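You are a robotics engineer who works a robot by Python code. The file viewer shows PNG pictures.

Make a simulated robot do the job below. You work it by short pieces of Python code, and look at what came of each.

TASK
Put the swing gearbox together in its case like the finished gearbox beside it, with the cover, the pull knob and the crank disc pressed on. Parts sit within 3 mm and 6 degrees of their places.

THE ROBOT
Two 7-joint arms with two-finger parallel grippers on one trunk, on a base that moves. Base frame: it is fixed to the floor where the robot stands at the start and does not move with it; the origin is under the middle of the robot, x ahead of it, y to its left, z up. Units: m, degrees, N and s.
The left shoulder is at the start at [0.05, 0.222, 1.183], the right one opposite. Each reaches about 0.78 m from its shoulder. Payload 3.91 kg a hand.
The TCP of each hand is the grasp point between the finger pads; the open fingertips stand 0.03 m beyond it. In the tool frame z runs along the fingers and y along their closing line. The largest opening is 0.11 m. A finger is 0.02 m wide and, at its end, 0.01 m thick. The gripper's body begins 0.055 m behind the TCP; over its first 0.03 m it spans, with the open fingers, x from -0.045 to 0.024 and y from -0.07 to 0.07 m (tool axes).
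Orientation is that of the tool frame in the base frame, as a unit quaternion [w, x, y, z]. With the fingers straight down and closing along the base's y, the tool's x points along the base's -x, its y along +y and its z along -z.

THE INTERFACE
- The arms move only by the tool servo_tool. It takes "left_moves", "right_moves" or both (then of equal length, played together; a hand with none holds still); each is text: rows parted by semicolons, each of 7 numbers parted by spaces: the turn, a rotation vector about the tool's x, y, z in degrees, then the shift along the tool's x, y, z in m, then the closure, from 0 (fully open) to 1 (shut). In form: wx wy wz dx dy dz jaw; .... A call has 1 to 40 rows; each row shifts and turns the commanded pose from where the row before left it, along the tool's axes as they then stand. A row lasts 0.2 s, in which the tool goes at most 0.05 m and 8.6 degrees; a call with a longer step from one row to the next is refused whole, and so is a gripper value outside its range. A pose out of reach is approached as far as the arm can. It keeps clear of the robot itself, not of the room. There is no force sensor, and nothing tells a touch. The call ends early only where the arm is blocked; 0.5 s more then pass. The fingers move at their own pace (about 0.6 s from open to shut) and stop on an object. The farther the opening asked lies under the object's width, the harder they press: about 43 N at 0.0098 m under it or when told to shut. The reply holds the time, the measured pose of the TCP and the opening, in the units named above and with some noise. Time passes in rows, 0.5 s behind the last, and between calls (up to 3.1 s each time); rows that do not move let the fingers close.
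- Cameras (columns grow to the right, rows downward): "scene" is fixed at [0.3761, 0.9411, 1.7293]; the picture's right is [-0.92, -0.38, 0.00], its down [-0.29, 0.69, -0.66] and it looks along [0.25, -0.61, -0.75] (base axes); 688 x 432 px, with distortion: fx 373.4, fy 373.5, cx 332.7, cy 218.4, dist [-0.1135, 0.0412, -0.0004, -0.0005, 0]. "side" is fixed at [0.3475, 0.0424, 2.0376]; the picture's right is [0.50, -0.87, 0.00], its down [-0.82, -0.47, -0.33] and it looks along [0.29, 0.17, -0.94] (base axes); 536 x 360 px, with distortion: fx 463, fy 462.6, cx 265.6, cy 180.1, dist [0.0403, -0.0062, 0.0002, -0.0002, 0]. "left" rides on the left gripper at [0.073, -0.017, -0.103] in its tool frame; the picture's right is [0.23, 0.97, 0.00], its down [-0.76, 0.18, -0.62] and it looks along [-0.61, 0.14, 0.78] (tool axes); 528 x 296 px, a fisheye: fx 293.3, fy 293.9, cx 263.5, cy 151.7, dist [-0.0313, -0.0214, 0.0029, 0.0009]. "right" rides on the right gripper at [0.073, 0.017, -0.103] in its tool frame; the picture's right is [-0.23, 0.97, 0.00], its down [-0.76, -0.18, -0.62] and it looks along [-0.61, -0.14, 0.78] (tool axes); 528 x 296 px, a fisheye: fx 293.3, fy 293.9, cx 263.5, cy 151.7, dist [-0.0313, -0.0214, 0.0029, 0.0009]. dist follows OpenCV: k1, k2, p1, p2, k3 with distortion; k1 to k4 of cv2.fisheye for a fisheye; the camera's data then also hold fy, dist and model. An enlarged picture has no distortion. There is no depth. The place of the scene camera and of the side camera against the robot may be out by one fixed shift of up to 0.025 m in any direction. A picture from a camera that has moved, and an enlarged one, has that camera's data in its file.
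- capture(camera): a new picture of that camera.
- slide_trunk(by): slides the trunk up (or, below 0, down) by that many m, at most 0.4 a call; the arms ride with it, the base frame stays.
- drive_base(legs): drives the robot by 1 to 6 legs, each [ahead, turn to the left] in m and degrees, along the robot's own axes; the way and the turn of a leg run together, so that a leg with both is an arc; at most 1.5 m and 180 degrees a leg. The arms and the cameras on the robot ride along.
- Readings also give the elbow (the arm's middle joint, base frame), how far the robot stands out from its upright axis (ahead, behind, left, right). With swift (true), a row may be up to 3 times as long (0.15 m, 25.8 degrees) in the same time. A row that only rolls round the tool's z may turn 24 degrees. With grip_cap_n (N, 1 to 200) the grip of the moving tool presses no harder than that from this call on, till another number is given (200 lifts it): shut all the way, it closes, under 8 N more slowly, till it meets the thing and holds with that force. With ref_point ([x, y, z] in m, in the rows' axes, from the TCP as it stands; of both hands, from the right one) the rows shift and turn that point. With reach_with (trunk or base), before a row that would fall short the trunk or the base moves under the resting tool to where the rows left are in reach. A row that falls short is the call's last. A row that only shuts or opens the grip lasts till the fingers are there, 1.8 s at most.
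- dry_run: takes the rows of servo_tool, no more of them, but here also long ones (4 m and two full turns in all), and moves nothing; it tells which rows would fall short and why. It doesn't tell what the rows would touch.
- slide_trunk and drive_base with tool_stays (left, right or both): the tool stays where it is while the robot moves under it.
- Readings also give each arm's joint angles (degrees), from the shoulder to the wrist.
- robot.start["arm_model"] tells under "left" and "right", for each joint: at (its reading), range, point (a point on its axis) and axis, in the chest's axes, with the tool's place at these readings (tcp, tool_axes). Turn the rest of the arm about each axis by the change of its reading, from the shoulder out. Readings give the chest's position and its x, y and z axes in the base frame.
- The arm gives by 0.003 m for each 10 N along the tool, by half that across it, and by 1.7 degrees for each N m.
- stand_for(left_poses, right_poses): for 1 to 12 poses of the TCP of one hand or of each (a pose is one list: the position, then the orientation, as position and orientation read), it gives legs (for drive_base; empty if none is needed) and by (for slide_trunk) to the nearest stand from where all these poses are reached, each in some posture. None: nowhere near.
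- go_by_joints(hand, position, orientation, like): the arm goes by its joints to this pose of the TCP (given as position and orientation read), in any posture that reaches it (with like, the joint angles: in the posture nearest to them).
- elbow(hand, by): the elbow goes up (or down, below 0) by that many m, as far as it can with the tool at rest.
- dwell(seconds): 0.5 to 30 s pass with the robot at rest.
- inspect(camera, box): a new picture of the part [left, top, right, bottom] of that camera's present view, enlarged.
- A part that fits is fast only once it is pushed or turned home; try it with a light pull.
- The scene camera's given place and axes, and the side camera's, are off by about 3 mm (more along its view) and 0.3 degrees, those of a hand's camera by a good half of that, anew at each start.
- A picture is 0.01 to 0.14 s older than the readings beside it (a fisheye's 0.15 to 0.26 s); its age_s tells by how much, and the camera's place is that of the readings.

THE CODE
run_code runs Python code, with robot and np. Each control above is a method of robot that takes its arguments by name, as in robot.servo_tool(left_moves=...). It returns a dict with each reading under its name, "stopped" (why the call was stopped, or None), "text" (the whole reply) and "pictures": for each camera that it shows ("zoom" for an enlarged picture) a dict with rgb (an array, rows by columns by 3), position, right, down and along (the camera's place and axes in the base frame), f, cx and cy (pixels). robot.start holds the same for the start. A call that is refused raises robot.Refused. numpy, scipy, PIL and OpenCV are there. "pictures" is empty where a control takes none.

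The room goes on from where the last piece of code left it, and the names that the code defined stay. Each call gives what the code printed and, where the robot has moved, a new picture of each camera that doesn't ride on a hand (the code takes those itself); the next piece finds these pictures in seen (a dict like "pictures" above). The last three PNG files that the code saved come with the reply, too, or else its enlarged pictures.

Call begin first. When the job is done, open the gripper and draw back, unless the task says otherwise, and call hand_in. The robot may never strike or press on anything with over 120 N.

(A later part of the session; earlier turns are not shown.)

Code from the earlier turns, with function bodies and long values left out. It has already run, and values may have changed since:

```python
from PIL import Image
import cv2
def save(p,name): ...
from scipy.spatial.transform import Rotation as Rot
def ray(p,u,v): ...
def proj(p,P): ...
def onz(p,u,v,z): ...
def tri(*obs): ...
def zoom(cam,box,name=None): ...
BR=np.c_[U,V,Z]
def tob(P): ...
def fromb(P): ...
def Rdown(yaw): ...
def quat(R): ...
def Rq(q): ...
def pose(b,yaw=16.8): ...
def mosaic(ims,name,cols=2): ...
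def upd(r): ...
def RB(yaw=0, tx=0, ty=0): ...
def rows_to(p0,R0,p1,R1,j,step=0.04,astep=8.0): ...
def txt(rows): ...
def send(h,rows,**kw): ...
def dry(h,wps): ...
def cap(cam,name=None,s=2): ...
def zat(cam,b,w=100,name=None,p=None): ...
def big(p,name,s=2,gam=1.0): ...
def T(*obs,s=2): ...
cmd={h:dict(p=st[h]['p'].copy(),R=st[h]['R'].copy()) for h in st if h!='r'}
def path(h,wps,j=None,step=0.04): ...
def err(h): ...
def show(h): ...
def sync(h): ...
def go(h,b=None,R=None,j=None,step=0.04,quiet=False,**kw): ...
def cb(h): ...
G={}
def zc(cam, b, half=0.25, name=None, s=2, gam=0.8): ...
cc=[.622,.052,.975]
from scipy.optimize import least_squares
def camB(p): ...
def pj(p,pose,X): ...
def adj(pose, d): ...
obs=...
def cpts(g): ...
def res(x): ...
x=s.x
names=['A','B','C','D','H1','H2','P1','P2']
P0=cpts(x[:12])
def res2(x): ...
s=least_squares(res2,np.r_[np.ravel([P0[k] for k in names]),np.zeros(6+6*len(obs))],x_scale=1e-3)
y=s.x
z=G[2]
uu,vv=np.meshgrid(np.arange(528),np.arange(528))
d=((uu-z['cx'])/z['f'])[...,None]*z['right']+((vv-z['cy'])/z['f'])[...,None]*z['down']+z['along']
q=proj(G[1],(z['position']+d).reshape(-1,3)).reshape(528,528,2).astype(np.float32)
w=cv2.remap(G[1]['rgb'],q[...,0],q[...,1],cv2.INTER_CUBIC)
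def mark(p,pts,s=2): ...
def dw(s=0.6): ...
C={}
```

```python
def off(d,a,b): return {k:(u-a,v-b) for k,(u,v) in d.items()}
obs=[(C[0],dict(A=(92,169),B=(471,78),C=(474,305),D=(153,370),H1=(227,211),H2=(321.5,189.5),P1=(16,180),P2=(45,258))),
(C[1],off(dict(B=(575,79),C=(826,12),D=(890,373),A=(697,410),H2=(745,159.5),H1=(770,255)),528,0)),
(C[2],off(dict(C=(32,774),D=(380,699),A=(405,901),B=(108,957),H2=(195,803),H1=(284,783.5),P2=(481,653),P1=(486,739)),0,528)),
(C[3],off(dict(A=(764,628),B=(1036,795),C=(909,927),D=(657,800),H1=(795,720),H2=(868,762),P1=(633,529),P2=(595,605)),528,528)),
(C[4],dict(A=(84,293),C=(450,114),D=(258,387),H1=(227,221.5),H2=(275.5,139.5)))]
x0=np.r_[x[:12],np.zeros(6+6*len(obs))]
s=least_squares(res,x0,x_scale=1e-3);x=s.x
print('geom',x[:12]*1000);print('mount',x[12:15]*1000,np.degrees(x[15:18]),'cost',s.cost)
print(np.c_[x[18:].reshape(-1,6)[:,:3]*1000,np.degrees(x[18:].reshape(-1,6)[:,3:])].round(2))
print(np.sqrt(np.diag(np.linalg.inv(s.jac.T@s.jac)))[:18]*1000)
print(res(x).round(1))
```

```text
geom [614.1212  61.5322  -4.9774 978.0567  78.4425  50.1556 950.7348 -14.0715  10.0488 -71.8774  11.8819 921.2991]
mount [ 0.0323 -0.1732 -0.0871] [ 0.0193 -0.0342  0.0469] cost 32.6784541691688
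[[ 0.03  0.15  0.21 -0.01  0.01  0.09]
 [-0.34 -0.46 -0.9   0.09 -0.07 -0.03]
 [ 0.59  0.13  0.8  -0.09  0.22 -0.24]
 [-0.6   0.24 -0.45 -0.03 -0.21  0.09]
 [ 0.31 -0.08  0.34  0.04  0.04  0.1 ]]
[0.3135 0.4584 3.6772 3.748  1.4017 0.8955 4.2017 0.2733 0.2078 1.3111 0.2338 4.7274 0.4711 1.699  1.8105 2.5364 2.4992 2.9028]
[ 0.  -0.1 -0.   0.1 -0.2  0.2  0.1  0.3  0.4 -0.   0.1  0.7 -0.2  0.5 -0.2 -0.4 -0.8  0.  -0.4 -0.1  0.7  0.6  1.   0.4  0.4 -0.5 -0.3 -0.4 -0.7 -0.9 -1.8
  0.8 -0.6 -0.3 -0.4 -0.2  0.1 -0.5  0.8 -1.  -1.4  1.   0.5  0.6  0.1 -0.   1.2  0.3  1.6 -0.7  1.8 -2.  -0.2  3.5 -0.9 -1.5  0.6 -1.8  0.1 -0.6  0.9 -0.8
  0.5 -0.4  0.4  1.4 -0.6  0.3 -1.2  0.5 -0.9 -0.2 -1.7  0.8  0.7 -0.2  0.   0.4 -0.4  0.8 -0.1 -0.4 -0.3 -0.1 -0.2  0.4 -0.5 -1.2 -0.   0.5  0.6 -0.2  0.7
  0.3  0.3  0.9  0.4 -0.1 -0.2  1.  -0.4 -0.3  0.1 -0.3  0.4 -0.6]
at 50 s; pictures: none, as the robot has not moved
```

```python
from scipy.ndimage import map_coordinates, gaussian_filter
def seg(a,b,n,m=.08):
    a,b=np.array(a,float),np.array(b,float);t=np.linspace(m,1-m,n)[:,None];return a+(b-a)*t,np.tile((b-a)/np.linalg.norm(b-a),(n,1))
def circ(c,r,n=24):
    a=np.linspace(0,2*np.pi,n,endpoint=False);return np.array(c)+r*np.c_[np.cos(a),np.sin(a),0*a],np.c_[-np.sin(a),np.cos(a),0*a]
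def cat(L): return np.vstack([a for a,b in L]),np.vstack([b for a,b in L])
GN='cu cv yaw zr L W t zf h1 h2 r1 r2 pv pw pz pv2'.split()
g0=dict(zip(GN,[.6141,.0615,-.005,.978,.0784,.0502,.003,.9507,-.014,.010,.0042,.0038,-.0719,.012,.9213,.0719]))
def casemodel(g):
    L,W,t,zr=g['L']/2,g['W']/2,g['t'],g['zr'];E=[]
    for sgn in(-1,1):
        E+=[seg((sgn*W,-L,zr),(sgn*W,.02,zr),16),seg((sgn*(W-t),-L+t,zr),(sgn*(W-t),.02,zr),16),seg((-W,sgn*L,zr),(W,sgn*L,zr),14),seg((-W+t,sgn*(L-t),zr),(W-t,sgn*(L-t),zr),14)]
    E+=[circ((0,g['h1'],g['zf']),g['r1']),circ((0,g['h2'],g['zf']),g['r2'])]
    for pv in(g['pv'],g['pv2']):
        pw,pz=g['pw'],g['pz'];q=pv-np.sign(pv)*.016
        E+=[seg((-pw,pv,pz),(pw,pv,pz),6),seg((-pw,pv,pz),(-pw,q,pz),5),seg((pw,pv,pz),(pw,q,pz),5)]
    X,Tn=cat(E);R=Rot.from_euler('z',g['yaw']).as_matrix()
    return X@R.T+[g['cu'],g['cv'],0],Tn@R.T
def casevis(g,X,o):
    R=Rot.from_euler('z',g['yaw']).as_matrix();c=np.array([g['cu'],g['cv'],0]);X=(X-c)@R;o=(o-c)@R
    vis=np.ones(len(X),bool);L,W=g['L']/2,g['W']/2
    for z in np.linspace(g['zf']-.012,g['zr'],14):
        m=X[:,2]<z-1e-4;s=(z-X[:,2])/(o[2]-X[:,2]);P=X+(o-X)*s[:,None]
        ins=(abs(X[:,0])<W)&(abs(X[:,1])<L)
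        vis&=~(m&ins&((abs(P[:,0])>W-.0035)|(abs(P[:,1])>L-.0035)))
        vis&=~(m&~ins&(abs(P[:,0])<W+.001)&(abs(P[:,1])<L+.001))
    s=(.937-X[:,2])/(o[2]-X[:,2]);P=X+(o-X)*s[:,None]
    vis&=~((X[:,2]<.93)&(abs(P[:,1])<.050)&(abs(P[:,0])<.036))
    return vis
def prep(p):
    if 'lg' not in p: p['lg']=gaussian_filter(np.log(p['rgb'].astype(float)+12),(1,1,0))
    return p['lg']
def nrm(p,pose,X,Tn):
    q=pj(p,pose,X);t=pj(p,pose,X+Tn*1e-4)-q;t/=np.linalg.norm(t,axis=1)[:,None];return q,np.c_[-t[:,1],t[:,0]]
def grad(p,q,n):
    I=prep(p);sh=q.shape[:-1];a=(q+n*.7).reshape(-1,2);b=(q-n*.7).reshape(-1,2)
    d=np.stack([map_coordinates(I[...,c],a[:,::-1].T,order=1,mode='nearest')-map_coordinates(I[...,c],b[:,::-1].T,order=1,mode='nearest') for c in range(3)],-1)
    return np.linalg.norm(d,axis=-1).reshape(sh)
def inimg(p,q,m=6): H,W=p['rgb'].shape[:2];return (q[:,0]>m)&(q[:,0]<W-m)&(q[:,1]>m)&(q[:,1]<H-m)
def coarse(p,q,n,rng=14):
    S_=np.array([(a,b) for a in range(-rng,rng+1) for b in range(-rng,rng+1)],float)
    sc=np.minimum(grad(p,q[None]+S_[:,None],np.broadcast_to(n,(len(S_),)+n.shape)),.12).sum(1);return S_[sc.argmax()]
def findedge(p,q,n,rng=4,thr=.02):
    t=np.arange(-rng,rng+.01,.25);gm=grad(p,q[:,None]+n[:,None]*t[None,:,None],np.repeat(n[:,None],len(t),1))
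    gm=gaussian_filter(gm,(0,1.5));k=gm.argmax(1);ok=(k>0)&(k<len(t)-1)&(gm.max(1)>thr)
    return q+n*t[k][:,None],ok
def draw(p,pose,X,name=None,s=2,col=(255,0,0),a=None,gam=.8):
    if a is None: a=cv2.resize((255*(p['rgb']/255.)**gam).astype(np.uint8),None,fx=s,fy=s,interpolation=cv2.INTER_CUBIC)
    for u,v in pj(p,pose,X):
        if abs(u)<3e3 and abs(v)<3e3: cv2.circle(a,(int(round(((u+.5)*s-.5)*8)),int(round(((v+.5)*s-.5)*8))),10,col,-1,cv2.LINE_AA,3)
    if name: Image.fromarray(a).save(name)
    return a
views=[C[k] for k in range(5)]
for b,yw in [([.66,.052,1.10],0),([.56,.052,1.06],0),([.60,-.02,1.06],0),([.60,.12,1.06],0),([.60,.052,1.16],0),([.61,.06,1.025],0),([.614,.13,1.06],-90),([.614,.06,1.03],-90)]:
    go('right',b,RB(yw),quiet=True);dw();show('right');views.append(zc('right',[.614,.0615,.97],.055/(b[2]+.103-.97)*1.1))
mosaic([draw(p,camB(p),casemodel(g0)[0],s=1) for p in views[5:]],'a.png',4)
```

```text
right b [0.6604 0.0527 1.0993] err [ 0.4  0.7 -0.7] [-0.06  0.36  0.11] open 0.1102 elb [ 0.63 -0.23  1.25] [104  25 -84 110 -74  96 -93] chest 1.184
right b [0.5599 0.0499 1.0614] err [-0.1 -2.1  1.4] [ 0.11 -0.02  0.11] open 0.1102 elb [ 0.62 -0.23  1.25] [103  25 -86 132 -74  89 -73] chest 1.182
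right b [ 0.5984 -0.0215  1.0615] err [-1.6 -1.5  1.5] [ 0.  0. -0.] open 0.1102 elb [ 0.59 -0.31  1.23] [101  42 -85 132 -76  93 -89] chest 1.182
right b [0.5992 0.1194 1.0594] err [-0.8 -0.6 -0.6] [0.   0.   0.11] open 0.1102 elb [ 0.64 -0.17  1.25] [102  12 -87 114 -77  90 -77] chest 1.183
right b [0.5987 0.05   1.1593] err [-1.3 -2.  -0.7] [0.   0.   0.11] open 0.1102 elb [ 0.61 -0.23  1.28] [111  25 -76 116 -62 101 -83] chest 1.182
right b [0.6103 0.0596 1.0229] err [ 0.3 -0.4 -2.1] [0.   0.   0.11] open 0.1102 elb [ 0.63 -0.23  1.22] [ 97  24 -90 123 -83  89 -81] chest 1.184
right b [0.6149 0.1296 1.0596] err [ 0.9 -0.4 -0.4] [0.   0.   0.29] open 0.1102 elb [ 0.64 -0.16  1.26] [106  10 -91 110 -75  86   9] chest 1.184
right b [0.6139 0.0592 1.0297] err [-0.1 -0.8 -0.3] [0.   0.   0.29] open 0.1102 elb [ 0.63 -0.23  1.24] [103  24 -94 122 -80  85   7] chest 1.184
at 66 s; pictures: scene, side
```

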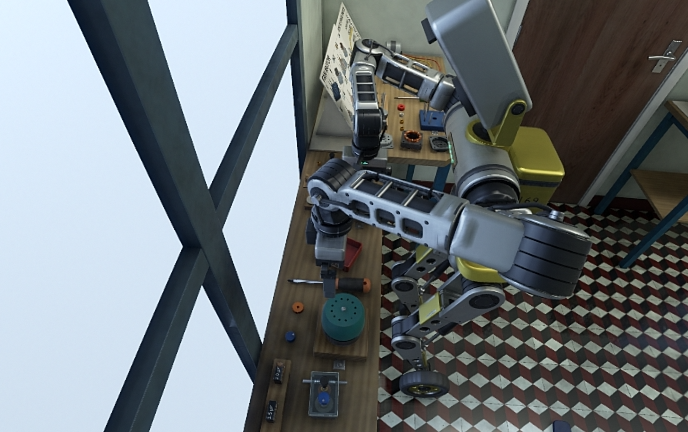

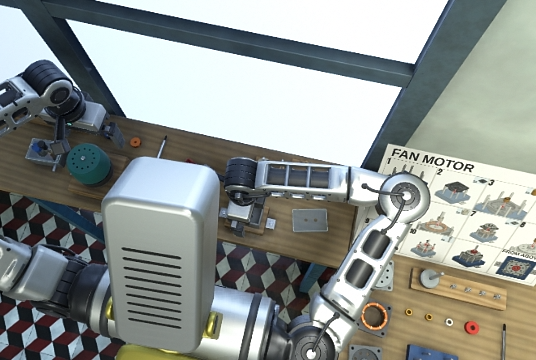

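```python
def match(p,pose,g,first=False,rng=4):
    X,Tn=casemodel(g);q,n=nrm(p,pose,X,Tn);ok=casevis(g,X,pose[0])&inimg(p,q)
    idx=np.where(ok)[0];q,n=q[idx],n[idx]
    if first: q=q+coarse(p,q,n)
    e,k=findedge(p,q,n,rng);return idx[k],e[k],n[k]
def rob(r,c=1.0): return np.sign(r)*np.sqrt(2*c*c*np.log1p(.5*(r/c)**2))
mount={'right':np.zeros(6),'left':np.zeros(6)}
def bundle(views,g,free=GN,iters=3):
    gv=np.array([g[k] for k in free]);x=np.r_[gv,mount['right'],mount['left'],np.zeros(6*len(views))];ng=len(free)
    base=[camB(p) for p in views]
    def un(x):
        gg=dict(g);gg.update(zip(free,x[:ng]));m={'right':x[ng:ng+6],'left':x[ng+6:ng+12]}
        return gg,m,[adj(adj(base[i],m[p['cam']]),x[ng+12+6*i:ng+18+6*i]) for i,p in enumerate(views)]
    for it in range(iters):
        gg,m,poses=un(x);M=[match(p,po,gg,it==0,5 if it==0 else 3) for p,po in zip(views,poses)]
        def f(x):
            gg,m,poses=un(x);X=casemodel(gg)[0];o=[]
            for h in m: o+=[m[h][:3]/.002,m[h][3:]/np.radians(.2)]
            d=x[ng+12:].reshape(-1,6);o+=[d[:,:3].ravel()/.0005,d[:,3:].ravel()/np.radians(.12)]
            for p,po,(i,e,n) in zip(views,poses,M): o.append(rob(((pj(p,po,X[i])-e)*n).sum(1),.6)/1.0)
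            return np.concatenate(o)
        s=least_squares(f,x,x_scale=1e-3,max_nfev=15);x=s.x
    gg,m,poses=un(x);X=casemodel(gg)[0]
    print('med px',[round(float(np.median(abs(((pj(p,po,X[i])-e)*n).sum(1)))),2) for p,po,(i,e,n) in zip(views,poses,M)])
    sd=np.sqrt(np.diag(np.linalg.pinv(s.jac.T@s.jac)))
    print({k:(round(gg[k]*1000,2),round(sd[i]*1000,2)) for i,k in enumerate(free)})
    for j,h in enumerate(m): print(h,m[h][:3]*1000,np.degrees(m[h][3:]),'sd',sd[ng+6*j:ng+6*j+3]*1000)
    d=x[ng+12:].reshape(-1,6);print('pose noise',d[:,:3].std(0)*1000,np.degrees(d[:,3:].std(0)))
    return gg,m,poses
g,m,poses=bundle(views,g0)
mosaic([draw(views[i],poses[i],casemodel(g)[0],s=1) for i in (5,6,10,12)],'a.png',2)
```

```text
med px [0.26, 0.26, 0.29, 0.24, 0.26, 0.43, 0.24, 0.25, 0.28, 0.3, 0.27, 0.26, 0.37]
{'cu': (np.float64(613.84), np.float64(0.2)), 'cv': (np.float64(61.55), np.float64(0.22)), 'yaw': (np.float64(-4.31), np.float64(2.74)), 'zr': (np.float64(979.68), np.float64(2.09)), 'L': (np.float64(78.01), np.float64(0.24)), 'W': (np.float64(50.08), np.float64(0.15)), 't': (np.float64(2.98), np.float64(0.02)), 'zf': (np.float64(952.86), np.float64(2.11)), 'h1': (np.float64(-13.28), np.float64(0.05)), 'h2': (np.float64(10.0), np.float64(0.04)), 'r1': (np.float64(3.52), np.float64(0.03)), 'r2': (np.float64(3.67), np.float64(0.02)), 'pv': (np.float64(-71.44), np.float64(0.24)), 'pw': (np.float64(11.87), np.float64(0.05)), 'pz': (np.float64(923.43), np.float64(2.16)), 'pv2': (np.float64(70.22), np.float64(0.27))}
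right [ 0.3904 -0.0846 -0.085 ] [-0.0625 -0.1253  0.1111] sd [0.3266 1.2777 1.5782]
left [-0. -0. -0.] [0. 0. 0.] sd [2. 2. 2.]
pose noise [0.4159 0.4233 0.5089] [0.0696 0.0702 0.0288]
at 66 s; pictures: a.png
```

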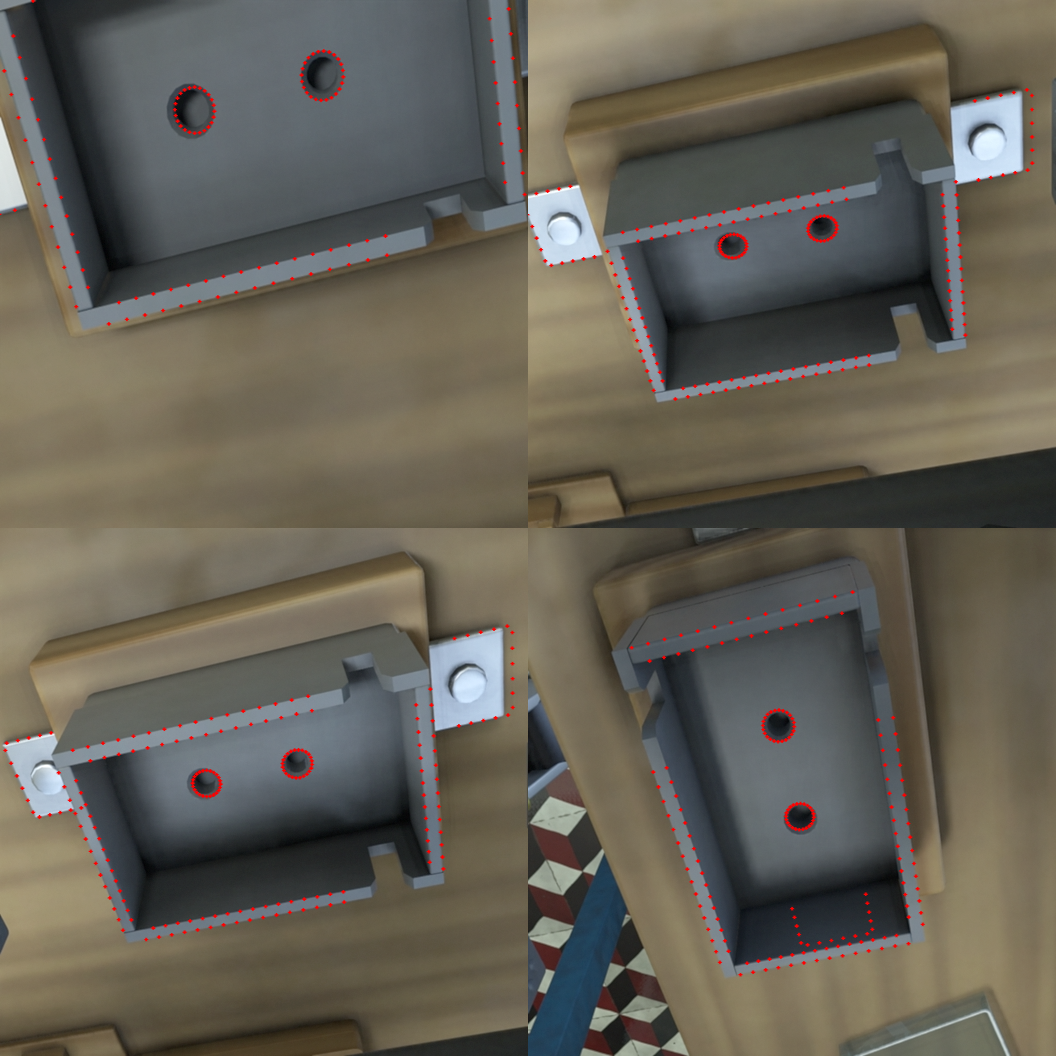

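```python
def lookpose(target,R,d=.10,xoff=0.):
    # TCP place so that the target lies d beyond the TCP on the tool axis
    Rb=BR.T@R;return np.array(target)-Rb[:,2]*d-Rb[:,0]*xoff
tc=np.array([.614,.0615,.965])
for R in [RB(0,25,0),RB(0,-25,0),RB(0,0,25),RB(0,0,-15),RB(-90,0,20)]:
    b=lookpose(tc,R,.115);go('right',b,R);dw();views.append(zc('right',tc,.28))
go('right',[.62,.0,1.13],RB(-45));go('right',[.60,-.09,1.16],RB(0))
```

```text
right b [0.6148 0.1096 1.0689] err [ 0.8 -0.5 -0.3] [ 0.26  0.13 -0.1 ] open 0.1102 elb [ 0.63 -0.09  1.3 ] [ 114   -2 -100   99  -64  101  -84] chest 1.183
right b [0.6135 0.0112 1.0698] err [-0.5 -1.7  0.6] [ 0.22 -0.11  0.03] open 0.1102 elb [ 0.55 -0.35  1.22] [ 102   53  -89  133  -74   68 -100] chest 1.183
right b [0.6609 0.0609 1.0675] err [-1.7 -0.6 -1.7] [-0.25  0.27 -0.  ] open 0.1102 elb [ 0.64 -0.21  1.24] [ 102   20  -95   93  -55   96 -106] chest 1.186
right b [0.5847 0.0606 1.0767] err [ 0.4 -0.9  0.6] [ 0.22 -0.13 -0.07] open 0.1102 elb [ 0.6  -0.22  1.32] [120  21 -96 134 -80  80 -69] chest 1.184
right b [0.6142 0.0209 1.0724] err [ 0.2 -1.3 -0.7] [ 0.11  0.2  -0.25] open 0.1102 elb [ 0.55 -0.33  1.27] [ 114   47 -101  131  -70   65   -8] chest 1.185
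right b [ 0.6206 -0.0022  1.1297] err [ 0.6 -2.2 -0.3] [ 0.1  -0.06  0.29] open 0.1102 elb [ 0.57 -0.29  1.31] [121  37 -94 121 -61  90 -51] chest 1.185
right b [ 0.5997 -0.0921  1.1587] err [-0.3 -2.1 -1.3] [ 0.1  -0.13  0.11] open 0.1102 elb [ 0.52 -0.36  1.28] [ 119   56  -84  127  -58  103 -104] chest 1.185
at 82 s; pictures: scene, side, 157_zoom.png, 161_zoom.png, 165_zoom.png
```

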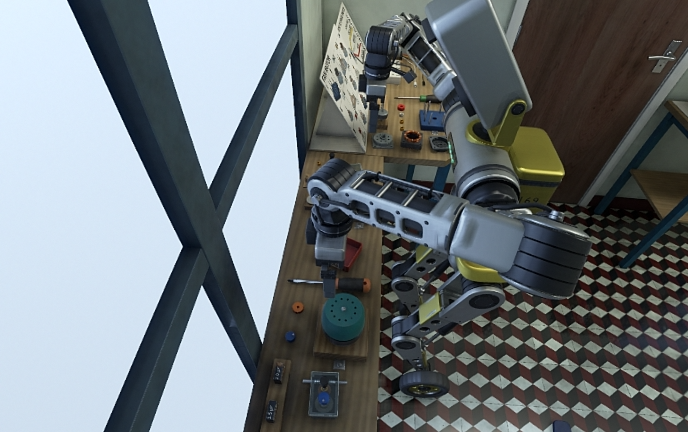

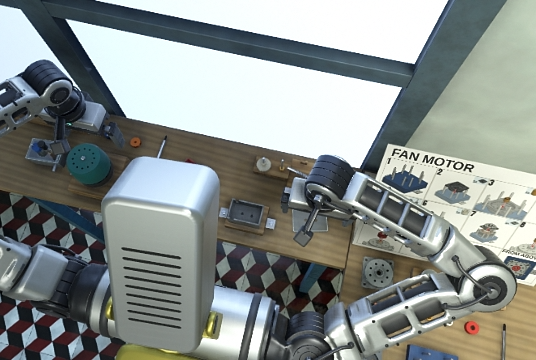

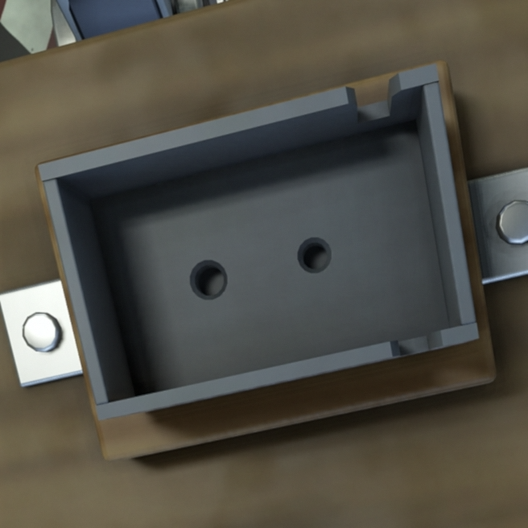

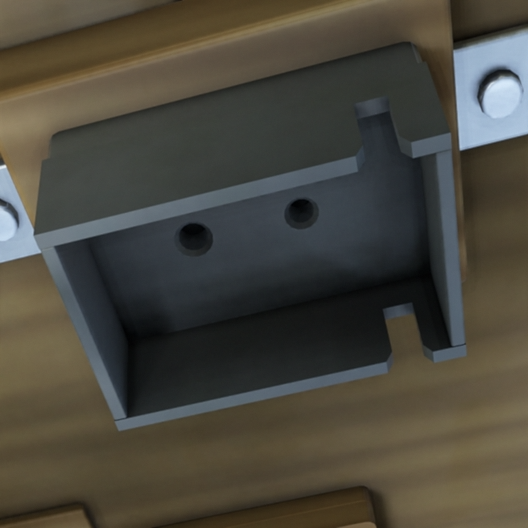

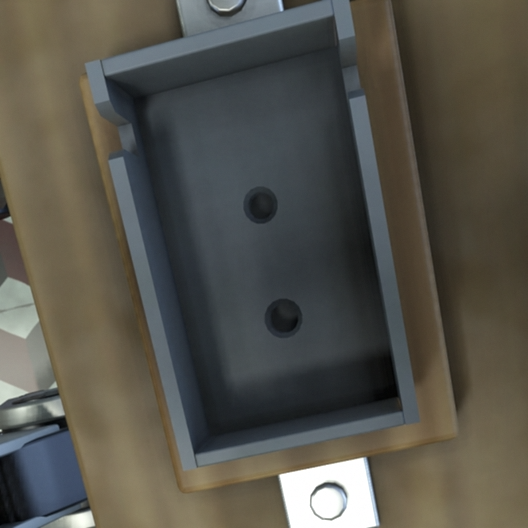

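```python
go('left',[.62,.18,1.13],RB(0))
for b,R in [([.61,.10,1.05],RB(0)),([.57,.12,1.07],RB(0)),([.614,.11,1.06],RB(-45)),([.614,.09,1.06],RB(-90)),([.614,.15,1.07],RB(-90)),(None,RB(-90,0,25)),(None,RB(-90,20,15)),(None,RB(-90,-20,15)),([.60,.12,1.07],RB(-140))]:
    if b is None: b=lookpose(tc,R,.115)
    go('left',b,R);dw();views.append(zc('left',tc,.30))
go('left',[.62,.20,1.12],RB(-90))
g.update(h1=-.014,r1=.0042,pv2=.0675)
g,m,poses=bundle(views,g)
mosaic([draw(views[i],poses[i],casemodel(g)[0],s=1) for i in (13,15,18,23)],'a.png',2)
```

```text
left b [0.6204 0.1815 1.1325] err [0.4 1.5 2.5] [-0.24 -0.08  0.22] open 0.1099 elb [0.58 0.47 1.31] [-61 147  88 119 118 -90  86] chest 1.182
left b [0.6215 0.1811 1.1303] err [11.5 81.1 80.3] [-0.23  0.03 -0.  ] open 0.1099 elb [0.59 0.47 1.29] [-66 147  94 119 116 -94  88] chest 1.183
t: 84.9
left_position: [0.5426, 0.353, 1.1303]
left_orientation: [0.0, -0.146, 0.989, -0.002]
left_opening: 0.1099
left_joint angles: [-66.1, 146.7, 93.6, 119.4, 115.6, -94.1, 87.6]
left_elbow: [0.4303, 0.6182, 1.2872]
left hand out of reach, approached as far as the arm can: row 1 (row 1: joint 1, 2 at its end (1 is at the shoulder); short by 0.038 m and 0.0 degrees)
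right_position: [0.6012, 0.0857, 1.1587]
right_orientation: [0.001, -0.146, 0.989, 0.002]
right_opening: 0.1102
right_joint angles: [118.9, 55.8, -83.9, 127.3, -58.3, 102.8, -103.5]
right_elbow: [0.598, -0.194, 1.2731]
left joints allow a turn about the tool's z of: [260.0, -90.0]
trunk travel left (down, up): [-0.425, 0.057]
robot x, y, heading: [0.2656, 0.1806, 17.4]
stands out: [0.366, 0.293, 0.427, 0.518]
chest position: [0.2642, 0.1813, 1.1831]
chest axes: [[0.9559, 0.2938, -0.0005], [-0.2938, 0.9559, -0.0002], [0.0004, 0.0003, 1.0]]
Traceback (most recent call last):
  File "code22", line 5, in <module>
    go('left',b,R);dw();views.append(zc('left',tc,.30))
    ~~^^^^^^^^^^^^
  File "code12", line 23, in go
    print(r['text']);sync(h);raise RuntimeError('stopped/short')
                             ^^^^^^^^^^^^^^^^^^^^^^^^^^^^^^^^^^^
RuntimeError: stopped/short
at 85 s; pictures: scene, side
```

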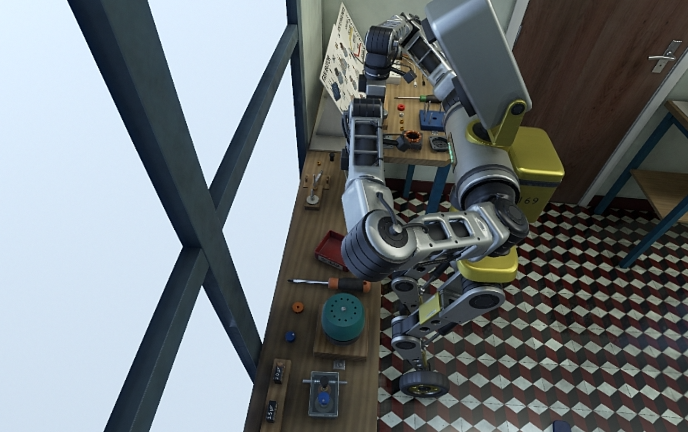

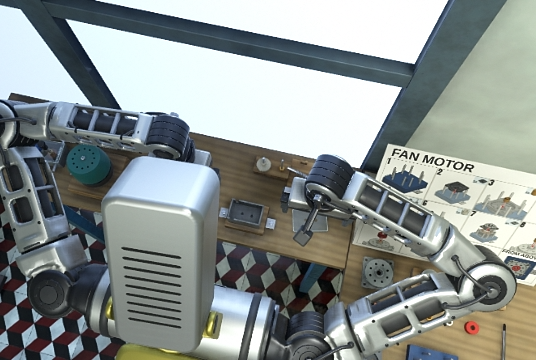

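```python
go('left',[.60,.40,1.22],RB(0))
try:
    r=upd(robot.go_by_joints(hand='left',position=[float(v) for v in fromb([.62,.32,1.22])],orientation=[float(v) for v in quat(RB(0))],like=[115,50,-85,120,120,-100,70]))
    print(r['text'])
except robot.Refused as e: print('refused',e)
```

```text
left b [0.5983 0.3995 1.2181] err [-1.7 -0.5 -1.9] [-0.45  0.07 -0.  ] open 0.1099 elb [0.42 0.59 1.29] [ -30  110   69  117  126 -112   50] chest 1.183
t: 92.0
left_position: [0.5007, 0.4844, 1.2199]
left_orientation: [0.002, -0.147, 0.989, 0.0]
left_opening: 0.1099
left_joint angles: [127.1, 55.9, -86.0, 114.9, 125.3, -111.0, 66.3]
left_elbow: [0.3171, 0.6766, 1.2994]
right_position: [0.6005, 0.0855, 1.1586]
right_orientation: [0.001, -0.146, 0.989, 0.002]
right_opening: 0.1102
right_joint angles: [119.6, 55.8, -84.6, 127.3, -58.1, 102.5, -103.7]
right_elbow: [0.5965, -0.1963, 1.2763]
trunk travel left (down, up): [-0.425, 0.057]
robot x, y, heading: [0.2656, 0.1806, 17.4]
stands out: [0.361, 0.293, 0.52, 0.517]
chest position: [0.2637, 0.181, 1.183]
chest axes: [[0.9559, 0.2937, 0.0], [-0.2937, 0.9559, 0.0], [0.0, 0.0, 1.0]]
at 92 s; pictures: scene, side
```

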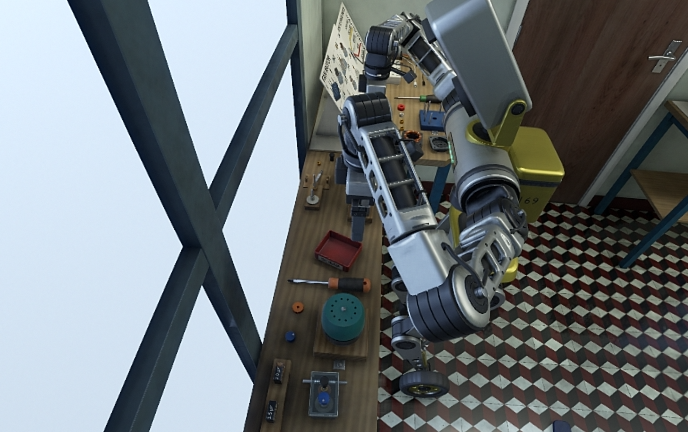

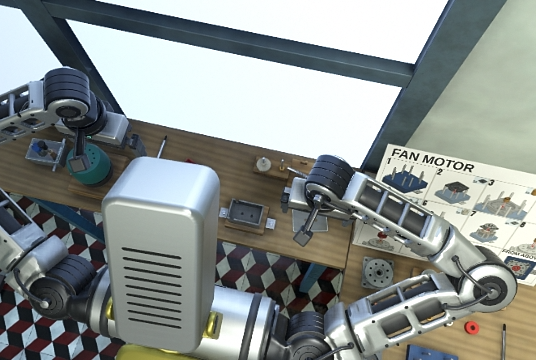

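```python
cmd['left']=dict(p=fromb([.62,.32,1.22]),R=RB(0))
go('left',[.62,.18,1.13],RB(0))
for b,R in [([.61,.10,1.05],RB(0)),([.57,.12,1.07],RB(0)),([.614,.11,1.06],RB(-45)),([.614,.09,1.06],RB(-90)),([.614,.15,1.07],RB(-90)),(None,RB(-90,0,20)),(None,RB(-90,20,10)),(None,RB(-90,-20,10)),(None,RB(-90,0,-20)),([.60,.12,1.07],RB(-140))]:
    if b is None: b=lookpose(tc,R,.115)
    go('left',b,R);dw();views.append(zc('left',tc,.30))
go('left',[.62,.20,1.12],RB(-90))
g.update(h1=-.014,r1=.0042,pv2=.0675)
g,m,poses=bundle(views,g)
mosaic([draw(views[i],poses[i],casemodel(g)[0],s=1) for i in (13,15,18,23)],'a.png',2)
```

```text
left b [0.6201 0.1809 1.1294] err [ 0.1  0.9 -0.6] [ 0.1  -0.13  0.22] open 0.1099 elb [0.58 0.47 1.31] [119  33 -92 120 118 -90  86] chest 1.183
left b [0.6104 0.0999 1.0494] err [ 0.4 -0.1 -0.6] [ 0.08 -0.24  0.11] open 0.1099 elb [0.62 0.38 1.29] [112  16 -99 116 108 -79  97] chest 1.183
left b [0.5703 0.1201 1.0708] err [0.3 0.1 0.8] [-0.05 -0.34  0.11] open 0.1099 elb [0.61 0.4  1.31] [116  20 -95 126 112 -80 103] chest 1.183
left b [0.614  0.109  1.0593] err [ 0.  -1.  -0.7] [ 0.    0.   -0.04] open 0.1099 elb [0.63 0.39 1.27] [108  19 -93 117 106 -85  52] chest 1.186
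left b [0.6139 0.0906 1.0597] err [-0.1  0.6 -0.3] [0.02 0.16 0.03] open 0.1099 elb [0.64 0.38 1.25] [104  15 -90 114 104 -88   8] chest 1.183
left b [0.6133 0.1506 1.0702] err [-0.7  0.6  0.2] [-0.32  0.05  0.03] open 0.1099 elb [0.62 0.44 1.25] [104  27 -88 122 106 -90   5] chest 1.183
left b [0.6133 0.0581 1.0722] err [-0.7 36.  -0.9] [-5.36  0.11  0.2 ] open 0.1099 elb [0.64 0.3  1.27] [108  -1 -92  99 110 -99   9] chest 1.185
t: 103.3
left_position: [0.5703, 0.2329, 1.0722]
left_orientation: [-0.103, 0.59, 0.797, 0.075]
left_opening: 0.1099
left_joint angles: [107.8, -0.8, -92.1, 99.0, 109.6, -99.4, 8.7]
left_elbow: [0.5251, 0.469, 1.2731]
left hand out of reach, approached as far as the arm can: row 3 (row 3: the arm would meet the other arm; short by 0.004 m and 1.0 degrees)
right_position: [0.6005, 0.0857, 1.1587]
right_orientation: [0.001, -0.146, 0.989, 0.002]
right_opening: 0.1102
right_joint angles: [119.5, 55.8, -84.7, 127.5, -58.3, 102.4, -103.7]
right_elbow: [0.5975, -0.1931, 1.2766]
left joints allow a turn about the tool's z of: [180.0, -190.0]
trunk travel left (down, up): [-0.425, 0.057]
robot x, y, heading: [0.2656, 0.1806, 17.4]
stands out: [0.394, 0.293, 0.293, 0.517]
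chest position: [0.2641, 0.1809, 1.185]
chest axes: [[0.9559, 0.2938, 0.0], [-0.2938, 0.9559, -0.0003], [-0.0001, 0.0003, 1.0]]
Traceback (most recent call last):
  File "code24", line 6, in <module>
    go('left',b,R);dw();views.append(zc('left',tc,.30))
    ~~^^^^^^^^^^^^
  File "code12", line 23, in go
    print(r['text']);sync(h);raise RuntimeError('stopped/short')
                             ^^^^^^^^^^^^^^^^^^^^^^^^^^^^^^^^^^^
RuntimeError: stopped/short
at 103 s; pictures: scene, side, 187_zoom.png, 191_zoom.png, 195_zoom.png
```

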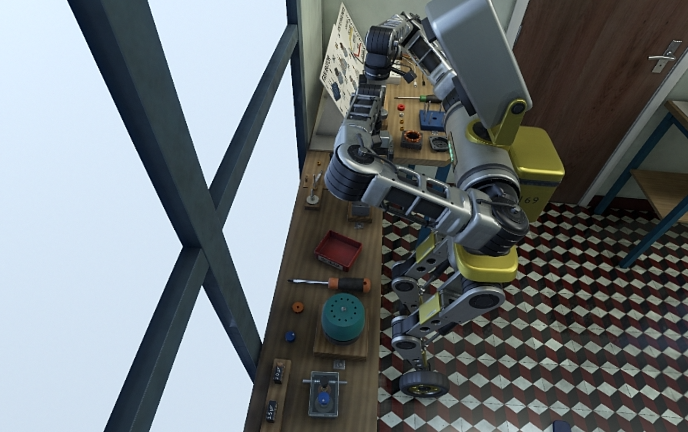

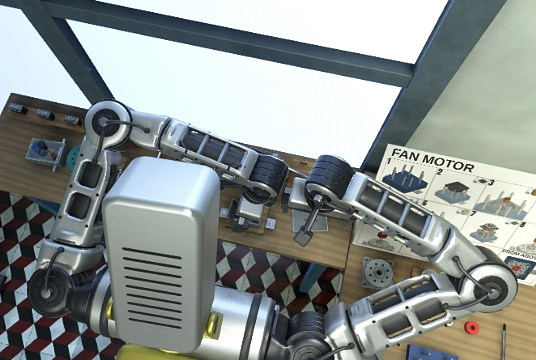

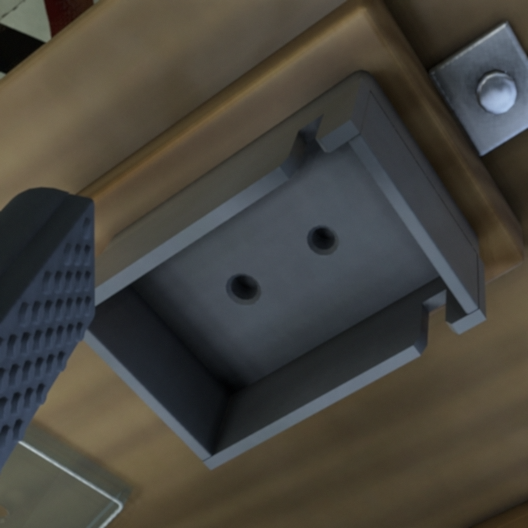

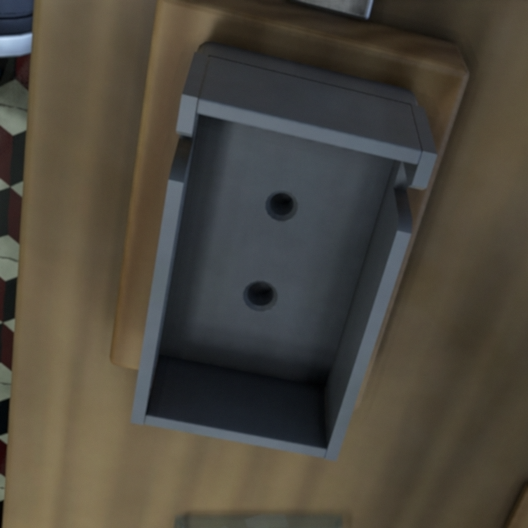

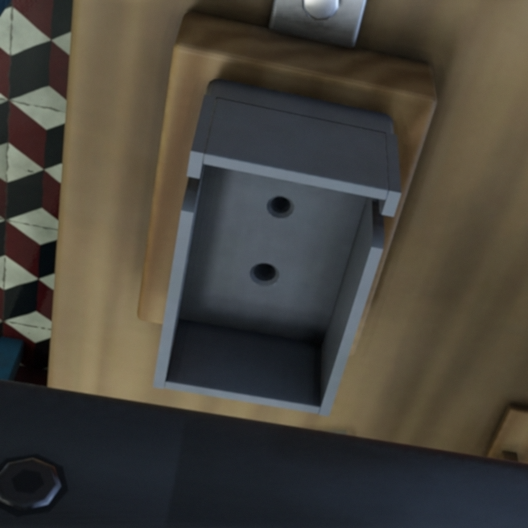

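```python
dw();views.append(zc('left',tc,.30))
for b,R in [(None,RB(-90,20,-5)),(None,RB(-90,-20,-5)),(None,RB(-90,0,-25)),([.60,.12,1.07],RB(-140))]:
    if b is None: b=lookpose(tc,R,.115)
    go('left',b,R);dw();views.append(zc('left',tc,.30))
go('left',[.62,.20,1.12],RB(-90))
g.update(h1=-.014,r1=.0042,pv2=.0675)
g,m,poses=bundle(views,g)
mosaic([draw(views[i],poses[i],casemodel(g)[0],s=1) for i in (13,15,18,23)],'a.png',2)
```

```text
left b [0.6533 0.0697 1.0734] err [ 0.  -1.2  0.7] [-0.44 -0.16  0.03] open 0.1099 elb [0.65 0.37 1.22] [ 96  13 -86  92 117 -94 -10] chest 1.185
left b [0.5751 0.0706 1.0727] err [ 0.4 -0.3  0. ] [-0.19 -0.34  0.  ] open 0.1099 elb [0.63 0.34 1.3 ] [113   8 -90 129  90 -84  32] chest 1.183
left b [0.6148 0.1104 1.0681] err [ 0.8  0.3 -1.1] [-0.57  0.04 -0.48] open 0.1099 elb [0.61 0.48 1.21] [ 96  36 -84 127 100 -69   1] chest 1.183
left b [0.6001 0.1187 1.0695] err [ 0.1 -1.3 -0.5] [-0.2  -0.16 -0.59] open 0.1099 elb [0.63 0.41 1.25] [102  21 -86 121 104 -91 -40] chest 1.187
left b [0.6217 0.1995 1.1188] err [ 1.7 -0.5 -1.2] [-0.3   0.21  0.03] open 0.1099 elb [0.59 0.48 1.28] [110  37 -85 122 113 -95  -3] chest 1.188
med px [0.26, 0.27, 0.28, 0.24, 0.24, 0.48, 0.24, 0.25, 0.27, 0.27, 0.25, 0.25, 0.25, 0.26, 0.25, 0.42, 0.26, 0.28, 0.29, 0.33, 0.27, 0.22, 0.27, 0.23, 0.26, 0.26, 0.25, 0.27]
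{'cu': (np.float64(614.16), np.float64(0.15)), 'cv': (np.float64(61.71), np.float64(0.16)), 'yaw': (np.float64(-5.12), np.float64(1.53)), 'zr': (np.float64(980.19), np.float64(0.5)), 'L': (np.float64(77.97), np.float64(0.18)), 'W': (np.float64(50.02), np.float64(0.12)), 't': (np.float64(3.0), np.float64(0.01)), 'zf': (np.float64(953.5), np.float64(0.52)), 'h1': (np.float64(-14.0), np.float64(0.04)), 'h2': (np.float64(9.98), np.float64(0.03)), 'r1': (np.float64(4.13), np.float64(0.02)), 'r2': (np.float64(3.63), np.float64(0.01)), 'pv': (np.float64(-71.43), np.float64(0.19)), 'pw': (np.float64(11.87), np.float64(0.04)), 'pz': (np.float64(923.91), np.float64(0.55)), 'pv2': (np.float64(67.61), np.float64(0.19))}
right [ 0.8805  0.3243 -0.3121] [-0.0215 -0.197   0.1301] sd [0.2169 0.357  0.5996]
left [ 0.1157 -0.0924 -2.2444] [-0.0475 -0.19    0.1637] sd [0.2839 0.3984 0.6204]
pose noise [0.3419 0.4976 0.5195] [0.0829 0.058  0.0348]
at 114 s; pictures: scene, side, a.png
```

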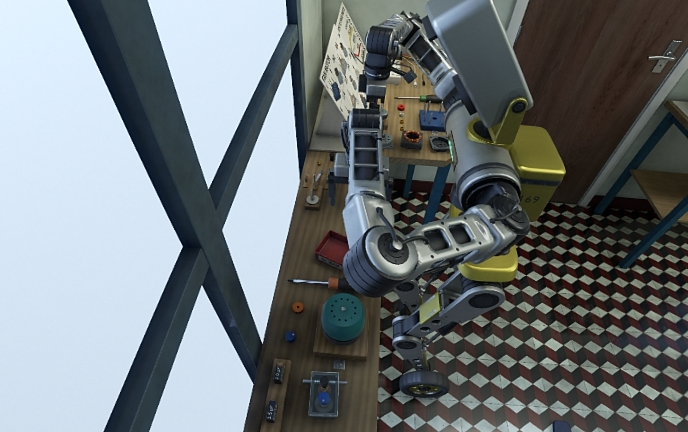

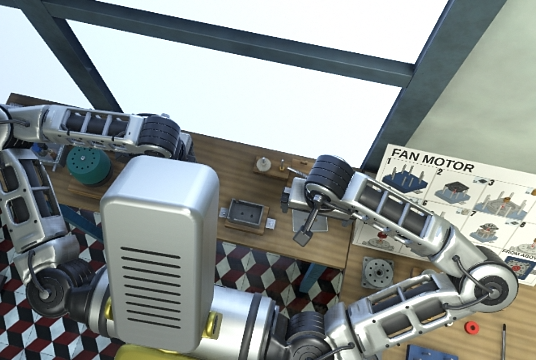

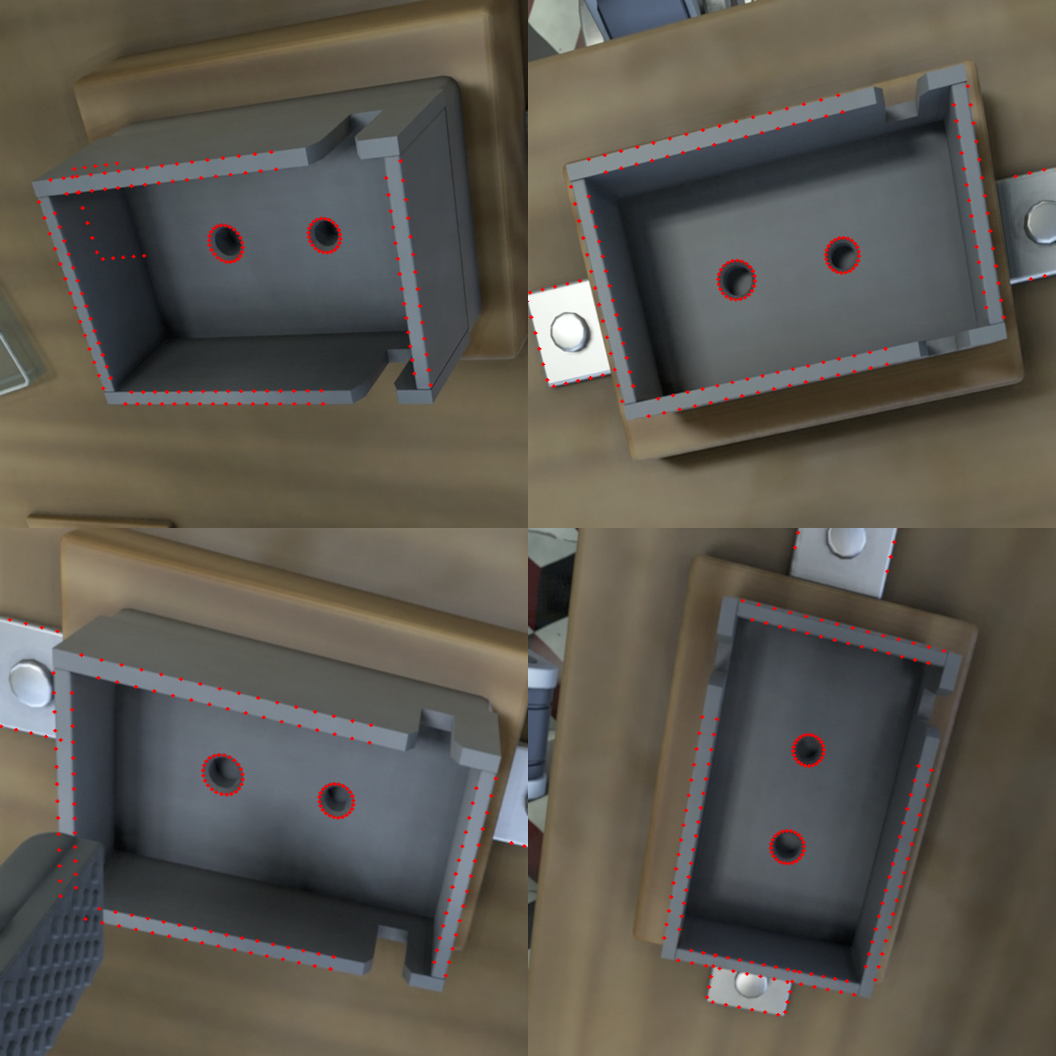

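```python
mount.update(m)
CT={}
for h in ('left','right'):
    ts=[];Rs=[]
    for p in views:
        if p['cam']!=h: continue
        o,Rc=camB(p);Rt=BR.T@p['tcp'][h]['R'];ts.append(Rt.T@(o-tob(p['tcp'][h]['p'])));Rs.append(Rc@Rt)
    t=np.mean(ts,0);Rm=Rot.from_matrix(Rs).mean().as_matrix();print(h,t*1000,np.std(ts,0)*1000);print(Rm)
    CT[h]=adj((t,Rm),mount[h]);print(CT[h][0]*1000)
def toolof(h,pose):
    Rt=pose[1].T@CT[h][1];return pose[0]-Rt@CT[h][0],Rt
def camof(h,b,Rt): return b+Rt@CT[h][0],CT[h][1]@Rt.T
for p,po in zip(views,poses):
    h=p['cam'];b,Rt=toolof(h,po)
    print(h,'true-cmd',((b-tob(p['cmd'][h]['p']))*1000).round(1),Rot.from_matrix(Rt@(BR.T@p['cmd'][h]['R']).T).as_rotvec(degrees=True).round(2),'true-read',((b-tob(p['tcp'][h]['p']))*1000).round(1))
def P0(p): return adj(camB(p),mount[p['cam']])
def loc(p,mask=None,quiet=False):
    base=P0(p);d=np.zeros(6);X=casemodel(g)[0]
    for it in range(3):
        i,e,n=match(p,adj(base,d),g,it==0,5 if it==0 else 3)
        if mask is not None: k=mask(X[i]);i,e,n=i[k],e[k],n[k]
        f=lambda d:np.r_[d[:3]/.0005,d[3:]/np.radians(.09),rob(((pj(p,adj(base,d),X[i])-e)*n).sum(1),.6)]
        d=least_squares(f,d,x_scale=1e-3).x
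    po=adj(base,d);r_=abs(((pj(p,po,X[i])-e)*n).sum(1));p['pose']=po
    if not quiet: print('loc n',(r_<1).sum(),'/',len(r_),'med %.2f'%np.median(r_),'d',(d[:3]*1000).round(2),np.degrees(d[3:]).round(2))
    return po
```

```text
left [  72.646   -16.0148 -104.0946] [0.9689 0.8293 0.8191]
[[ 0.2269  0.9739  0.0006]
 [-0.7616  0.1778 -0.6232]
 [-0.6071  0.141   0.7821]]
[  74.1051  -16.2349 -105.7922]
right [  72.0716   16.2327 -104.395 ] [0.8685 0.8519 0.9513]
[[-0.2273  0.9738  0.0004]
 [-0.7612 -0.1774 -0.6238]
 [-0.6074 -0.1421  0.7816]]
[  71.8141   17.077  -104.8408]
right true-cmd [-0.1 -0.7  0.4] [-0.02  0.01 -0.1 ] true-read [ 0.5 -0.2  0.5]
right true-cmd [ 0.3 -1.2  0.1] [ 0.11  0.19 -0.14] true-read [ 0.9 -0.4  0.7]
right true-cmd [ 0.5 -1.5  0.6] [-0.09  0.31 -0.03] true-read [ 1.  -0.9  0.9]
right true-cmd [-0.5 -1.   0.1] [ 0.04 -0.01 -0.13] true-read [ 0.4 -0.2  0.6]
right true-cmd [-0.3 -0.6  0.1] [ 0.15 -0.13 -0.19] true-read [-0.4  0.7 -0.1]
right true-cmd [-0.1 -0.9  0.4] [-0.02  0.26  0.14] true-read [-0.5 -1.6  1.1]
right true-cmd [-0.3 -1.4  0.5] [-0.07  0.01  0.06] true-read [-0.2  0.7 -0.9]
right true-cmd [-1.2 -1.   0.4] [ 0.08 -0.07  0.08] true-read [ 0.3  0.5 -1.1]
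right true-cmd [-0.8 -1.4 -0.3] [0.08 0.03 0.1 ] true-read [ 0.  -0.8  0.3]
right true-cmd [-0.7 -1.5 -0.5] [-0.01 -0.03  0.12] true-read [0.6 0.5 0.2]
right true-cmd [ 0.  -0.4 -1.2] [0.07 0.01 0.12] true-read [-0.2  0.   0.9]
right true-cmd [ 0.6 -1.  -0.3] [-0.01  0.07  0.2 ] true-read [-0.3 -0.6  0.1]
right true-cmd [ 0.4 -1.7 -0.1] [-0.01  0.08  0.2 ] true-read [ 0.5 -0.9  0.2]
right true-cmd [-0.2 -1.9  0. ] [ 0.24  0.14 -0.06] true-read [ 0.4 -2.  -0.4]
right true-cmd [-1.  -1.2 -0.2] [ 0.06 -0.19  0.07] true-read [-0.6  0.5 -0.7]
right true-cmd [-0.7 -1.5 -0.8] [ 0.06  0.23 -0.12] true-read [-0.6  0.4  0. ]
right true-cmd [ 0.3 -1.5 -0.4] [ 0.18  0.07 -0.05] true-read [-0.1 -0.6 -1.1]
right true-cmd [ 0.8 -1.5 -0.9] [ 0.08  0.07 -0.03] true-read [ 0.8 -0.3 -0.1]
left true-cmd [ 0.9 -1.4  0.5] [ 0.05 -0.18  0.06] true-read [ 0.4 -1.6  0.6]
left true-cmd [ 1.1 -0.8  0.2] [-0.07 -0.11  0.02] true-read [ 0.5 -0.6 -0.6]
left true-cmd [-0.1 -0.9 -0.2] [ 0.03  0.   -0.11] true-read [-0.1 -0.1  0.5]
left true-cmd [ 0.4  0.3 -0.1] [-0.11  0.09  0.11] true-read [ 0.6 -0.5  0.3]
left true-cmd [0.2 0.3 0.2] [-0.04  0.08  0.16] true-read [0.7 0.  0.2]
left true-cmd [ 0.7  0.1 -0.1] [-0.31 -0.04  0.01] true-read [ 0.6 -0.1 -0.1]
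left true-cmd [ 0.2  0.1 -0.5] [-0.47 -0.24  0.01] true-read [ 0.3  1.4 -1.3]
left true-cmd [ 0.6 -0.5  0.2] [-0.15 -0.13 -0.05] true-read [ 0.  -0.   0.2]
left true-cmd [ 0.6 -1.1 -1. ] [-0.47 -0.22 -0.29] true-read [ 0.2 -1.2  0.2]
left true-cmd [ 0.9 -0.1 -0. ] [-0.23 -0.11 -0.21] true-read [0.5 1.1 0.3]
at 114 s; pictures: none, as the robot has not moved
```

```python
bias={'right':np.array([-.1,-1.2,-.1])/1000,'left':np.array([.5,-.4,-.1])/1000}
def PE(p):
    if 'pose' in p: return p['pose']
    h=p['cam'];b1,R1=toolof(h,P0(p));b2=tob(p['cmd'][h]['p'])+bias[h];R2=BR.T@p['cmd'][h]['R']
    b=(b1*.4+b2*.6);R=Rot.from_matrix([R1,R2]).mean([.6,.4]).as_matrix()
    return camof(h,b,R)
def rayB(p,u,v):
    o,Rc=PE(p);d=Rc.T@np.array([(u-p['cx'])/p['f'],(v-p['cy'])/p['f'],1]);return o,d/np.linalg.norm(d)
def TB(*obs,s=1):
    A=np.zeros((3,3));b=np.zeros(3);rs=[]
    for p,u,v in obs:
        o,d=rayB(p,u/s-.5,v/s-.5);M=np.eye(3)-np.outer(d,d);A+=M;b+=M@o;rs.append((o,M))
    X=np.linalg.solve(A,b);return X,[round(float(np.linalg.norm(M@(X-o)))*1000,2) for o,M in rs]
def ZB(p,u,v,z,s=1):
    o,d=rayB(p,u/s-.5,v/s-.5);return o+d*(z-o[2])/d[2]
_go=go
def go(h,b=None,R=None,j=None,step=0.04,quiet=False,check=True,**kw):
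    if check and b is not None and (np.linalg.norm(np.array(b)-cb(h))>.02 or R is not None):
        t=robot.dry_run(**{h+'_moves':txt(path(h,[(b,R)])[:40])})['text']
        if 'every row is in reach' not in t: print(t);raise RuntimeError('dry run')
    return _go(h,b,R,j,step,quiet,**kw)
go('left',[.70,.38,1.14],RB(0))
go('right',[.62,.0,1.14],RB(0))
V1={}
for k,(b,R) in enumerate([([.745,.02,1.06],RB(0)),([.68,.02,1.05],RB(0,0,-15)),([.755,.05,1.07],RB(-90))]):
    go('right',b,R);dw();V1[k]=zc('right',[.755,.03,.96],.27)
big(V1[0],'a.png',2,.7);big(V1[1],'b.png',2,.7);big(V1[2],'c.png',2,.7)
```

```text
left b [0.702  0.3797 1.1387] err [ 2.  -0.3 -1.3] [-0.24 -0.08 -0.25] open 0.1099 elb [0.5  0.57 1.26] [ 116   61  -95  107  108 -103   47] chest 1.185
right b [ 0.6197 -0.0017  1.139 ] err [-0.3 -1.7 -1. ] [-0.24 -0.08 -0.12] open 0.1102 elb [ 0.58 -0.28  1.3 ] [116  37 -87 121 -63  95 -94] chest 1.187
right b [0.7467 0.0188 1.0578] err [ 1.7 -1.2 -2.2] [ 0.02  0.11 -0.  ] open 0.1102 elb [ 0.62 -0.24  1.25] [ 103   27  -96   96  -78   89 -111] chest 1.188
right b [0.6797 0.0187 1.0504] err [-0.3 -1.3  0.4] [ 0.33 -0.15 -0.06] open 0.1102 elb [ 0.61 -0.27  1.27] [108  33 -99 124 -92  82 -89] chest 1.186
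right b [0.7537 0.0487 1.0686] err [-1.3 -1.3 -1.4] [0.   0.   0.03] open 0.1102 elb [ 0.63 -0.21  1.27] [107  21 -99  90 -74  87 -22] chest 1.185
at 125 s; pictures: scene, side, a.png, b.png, c.png
```

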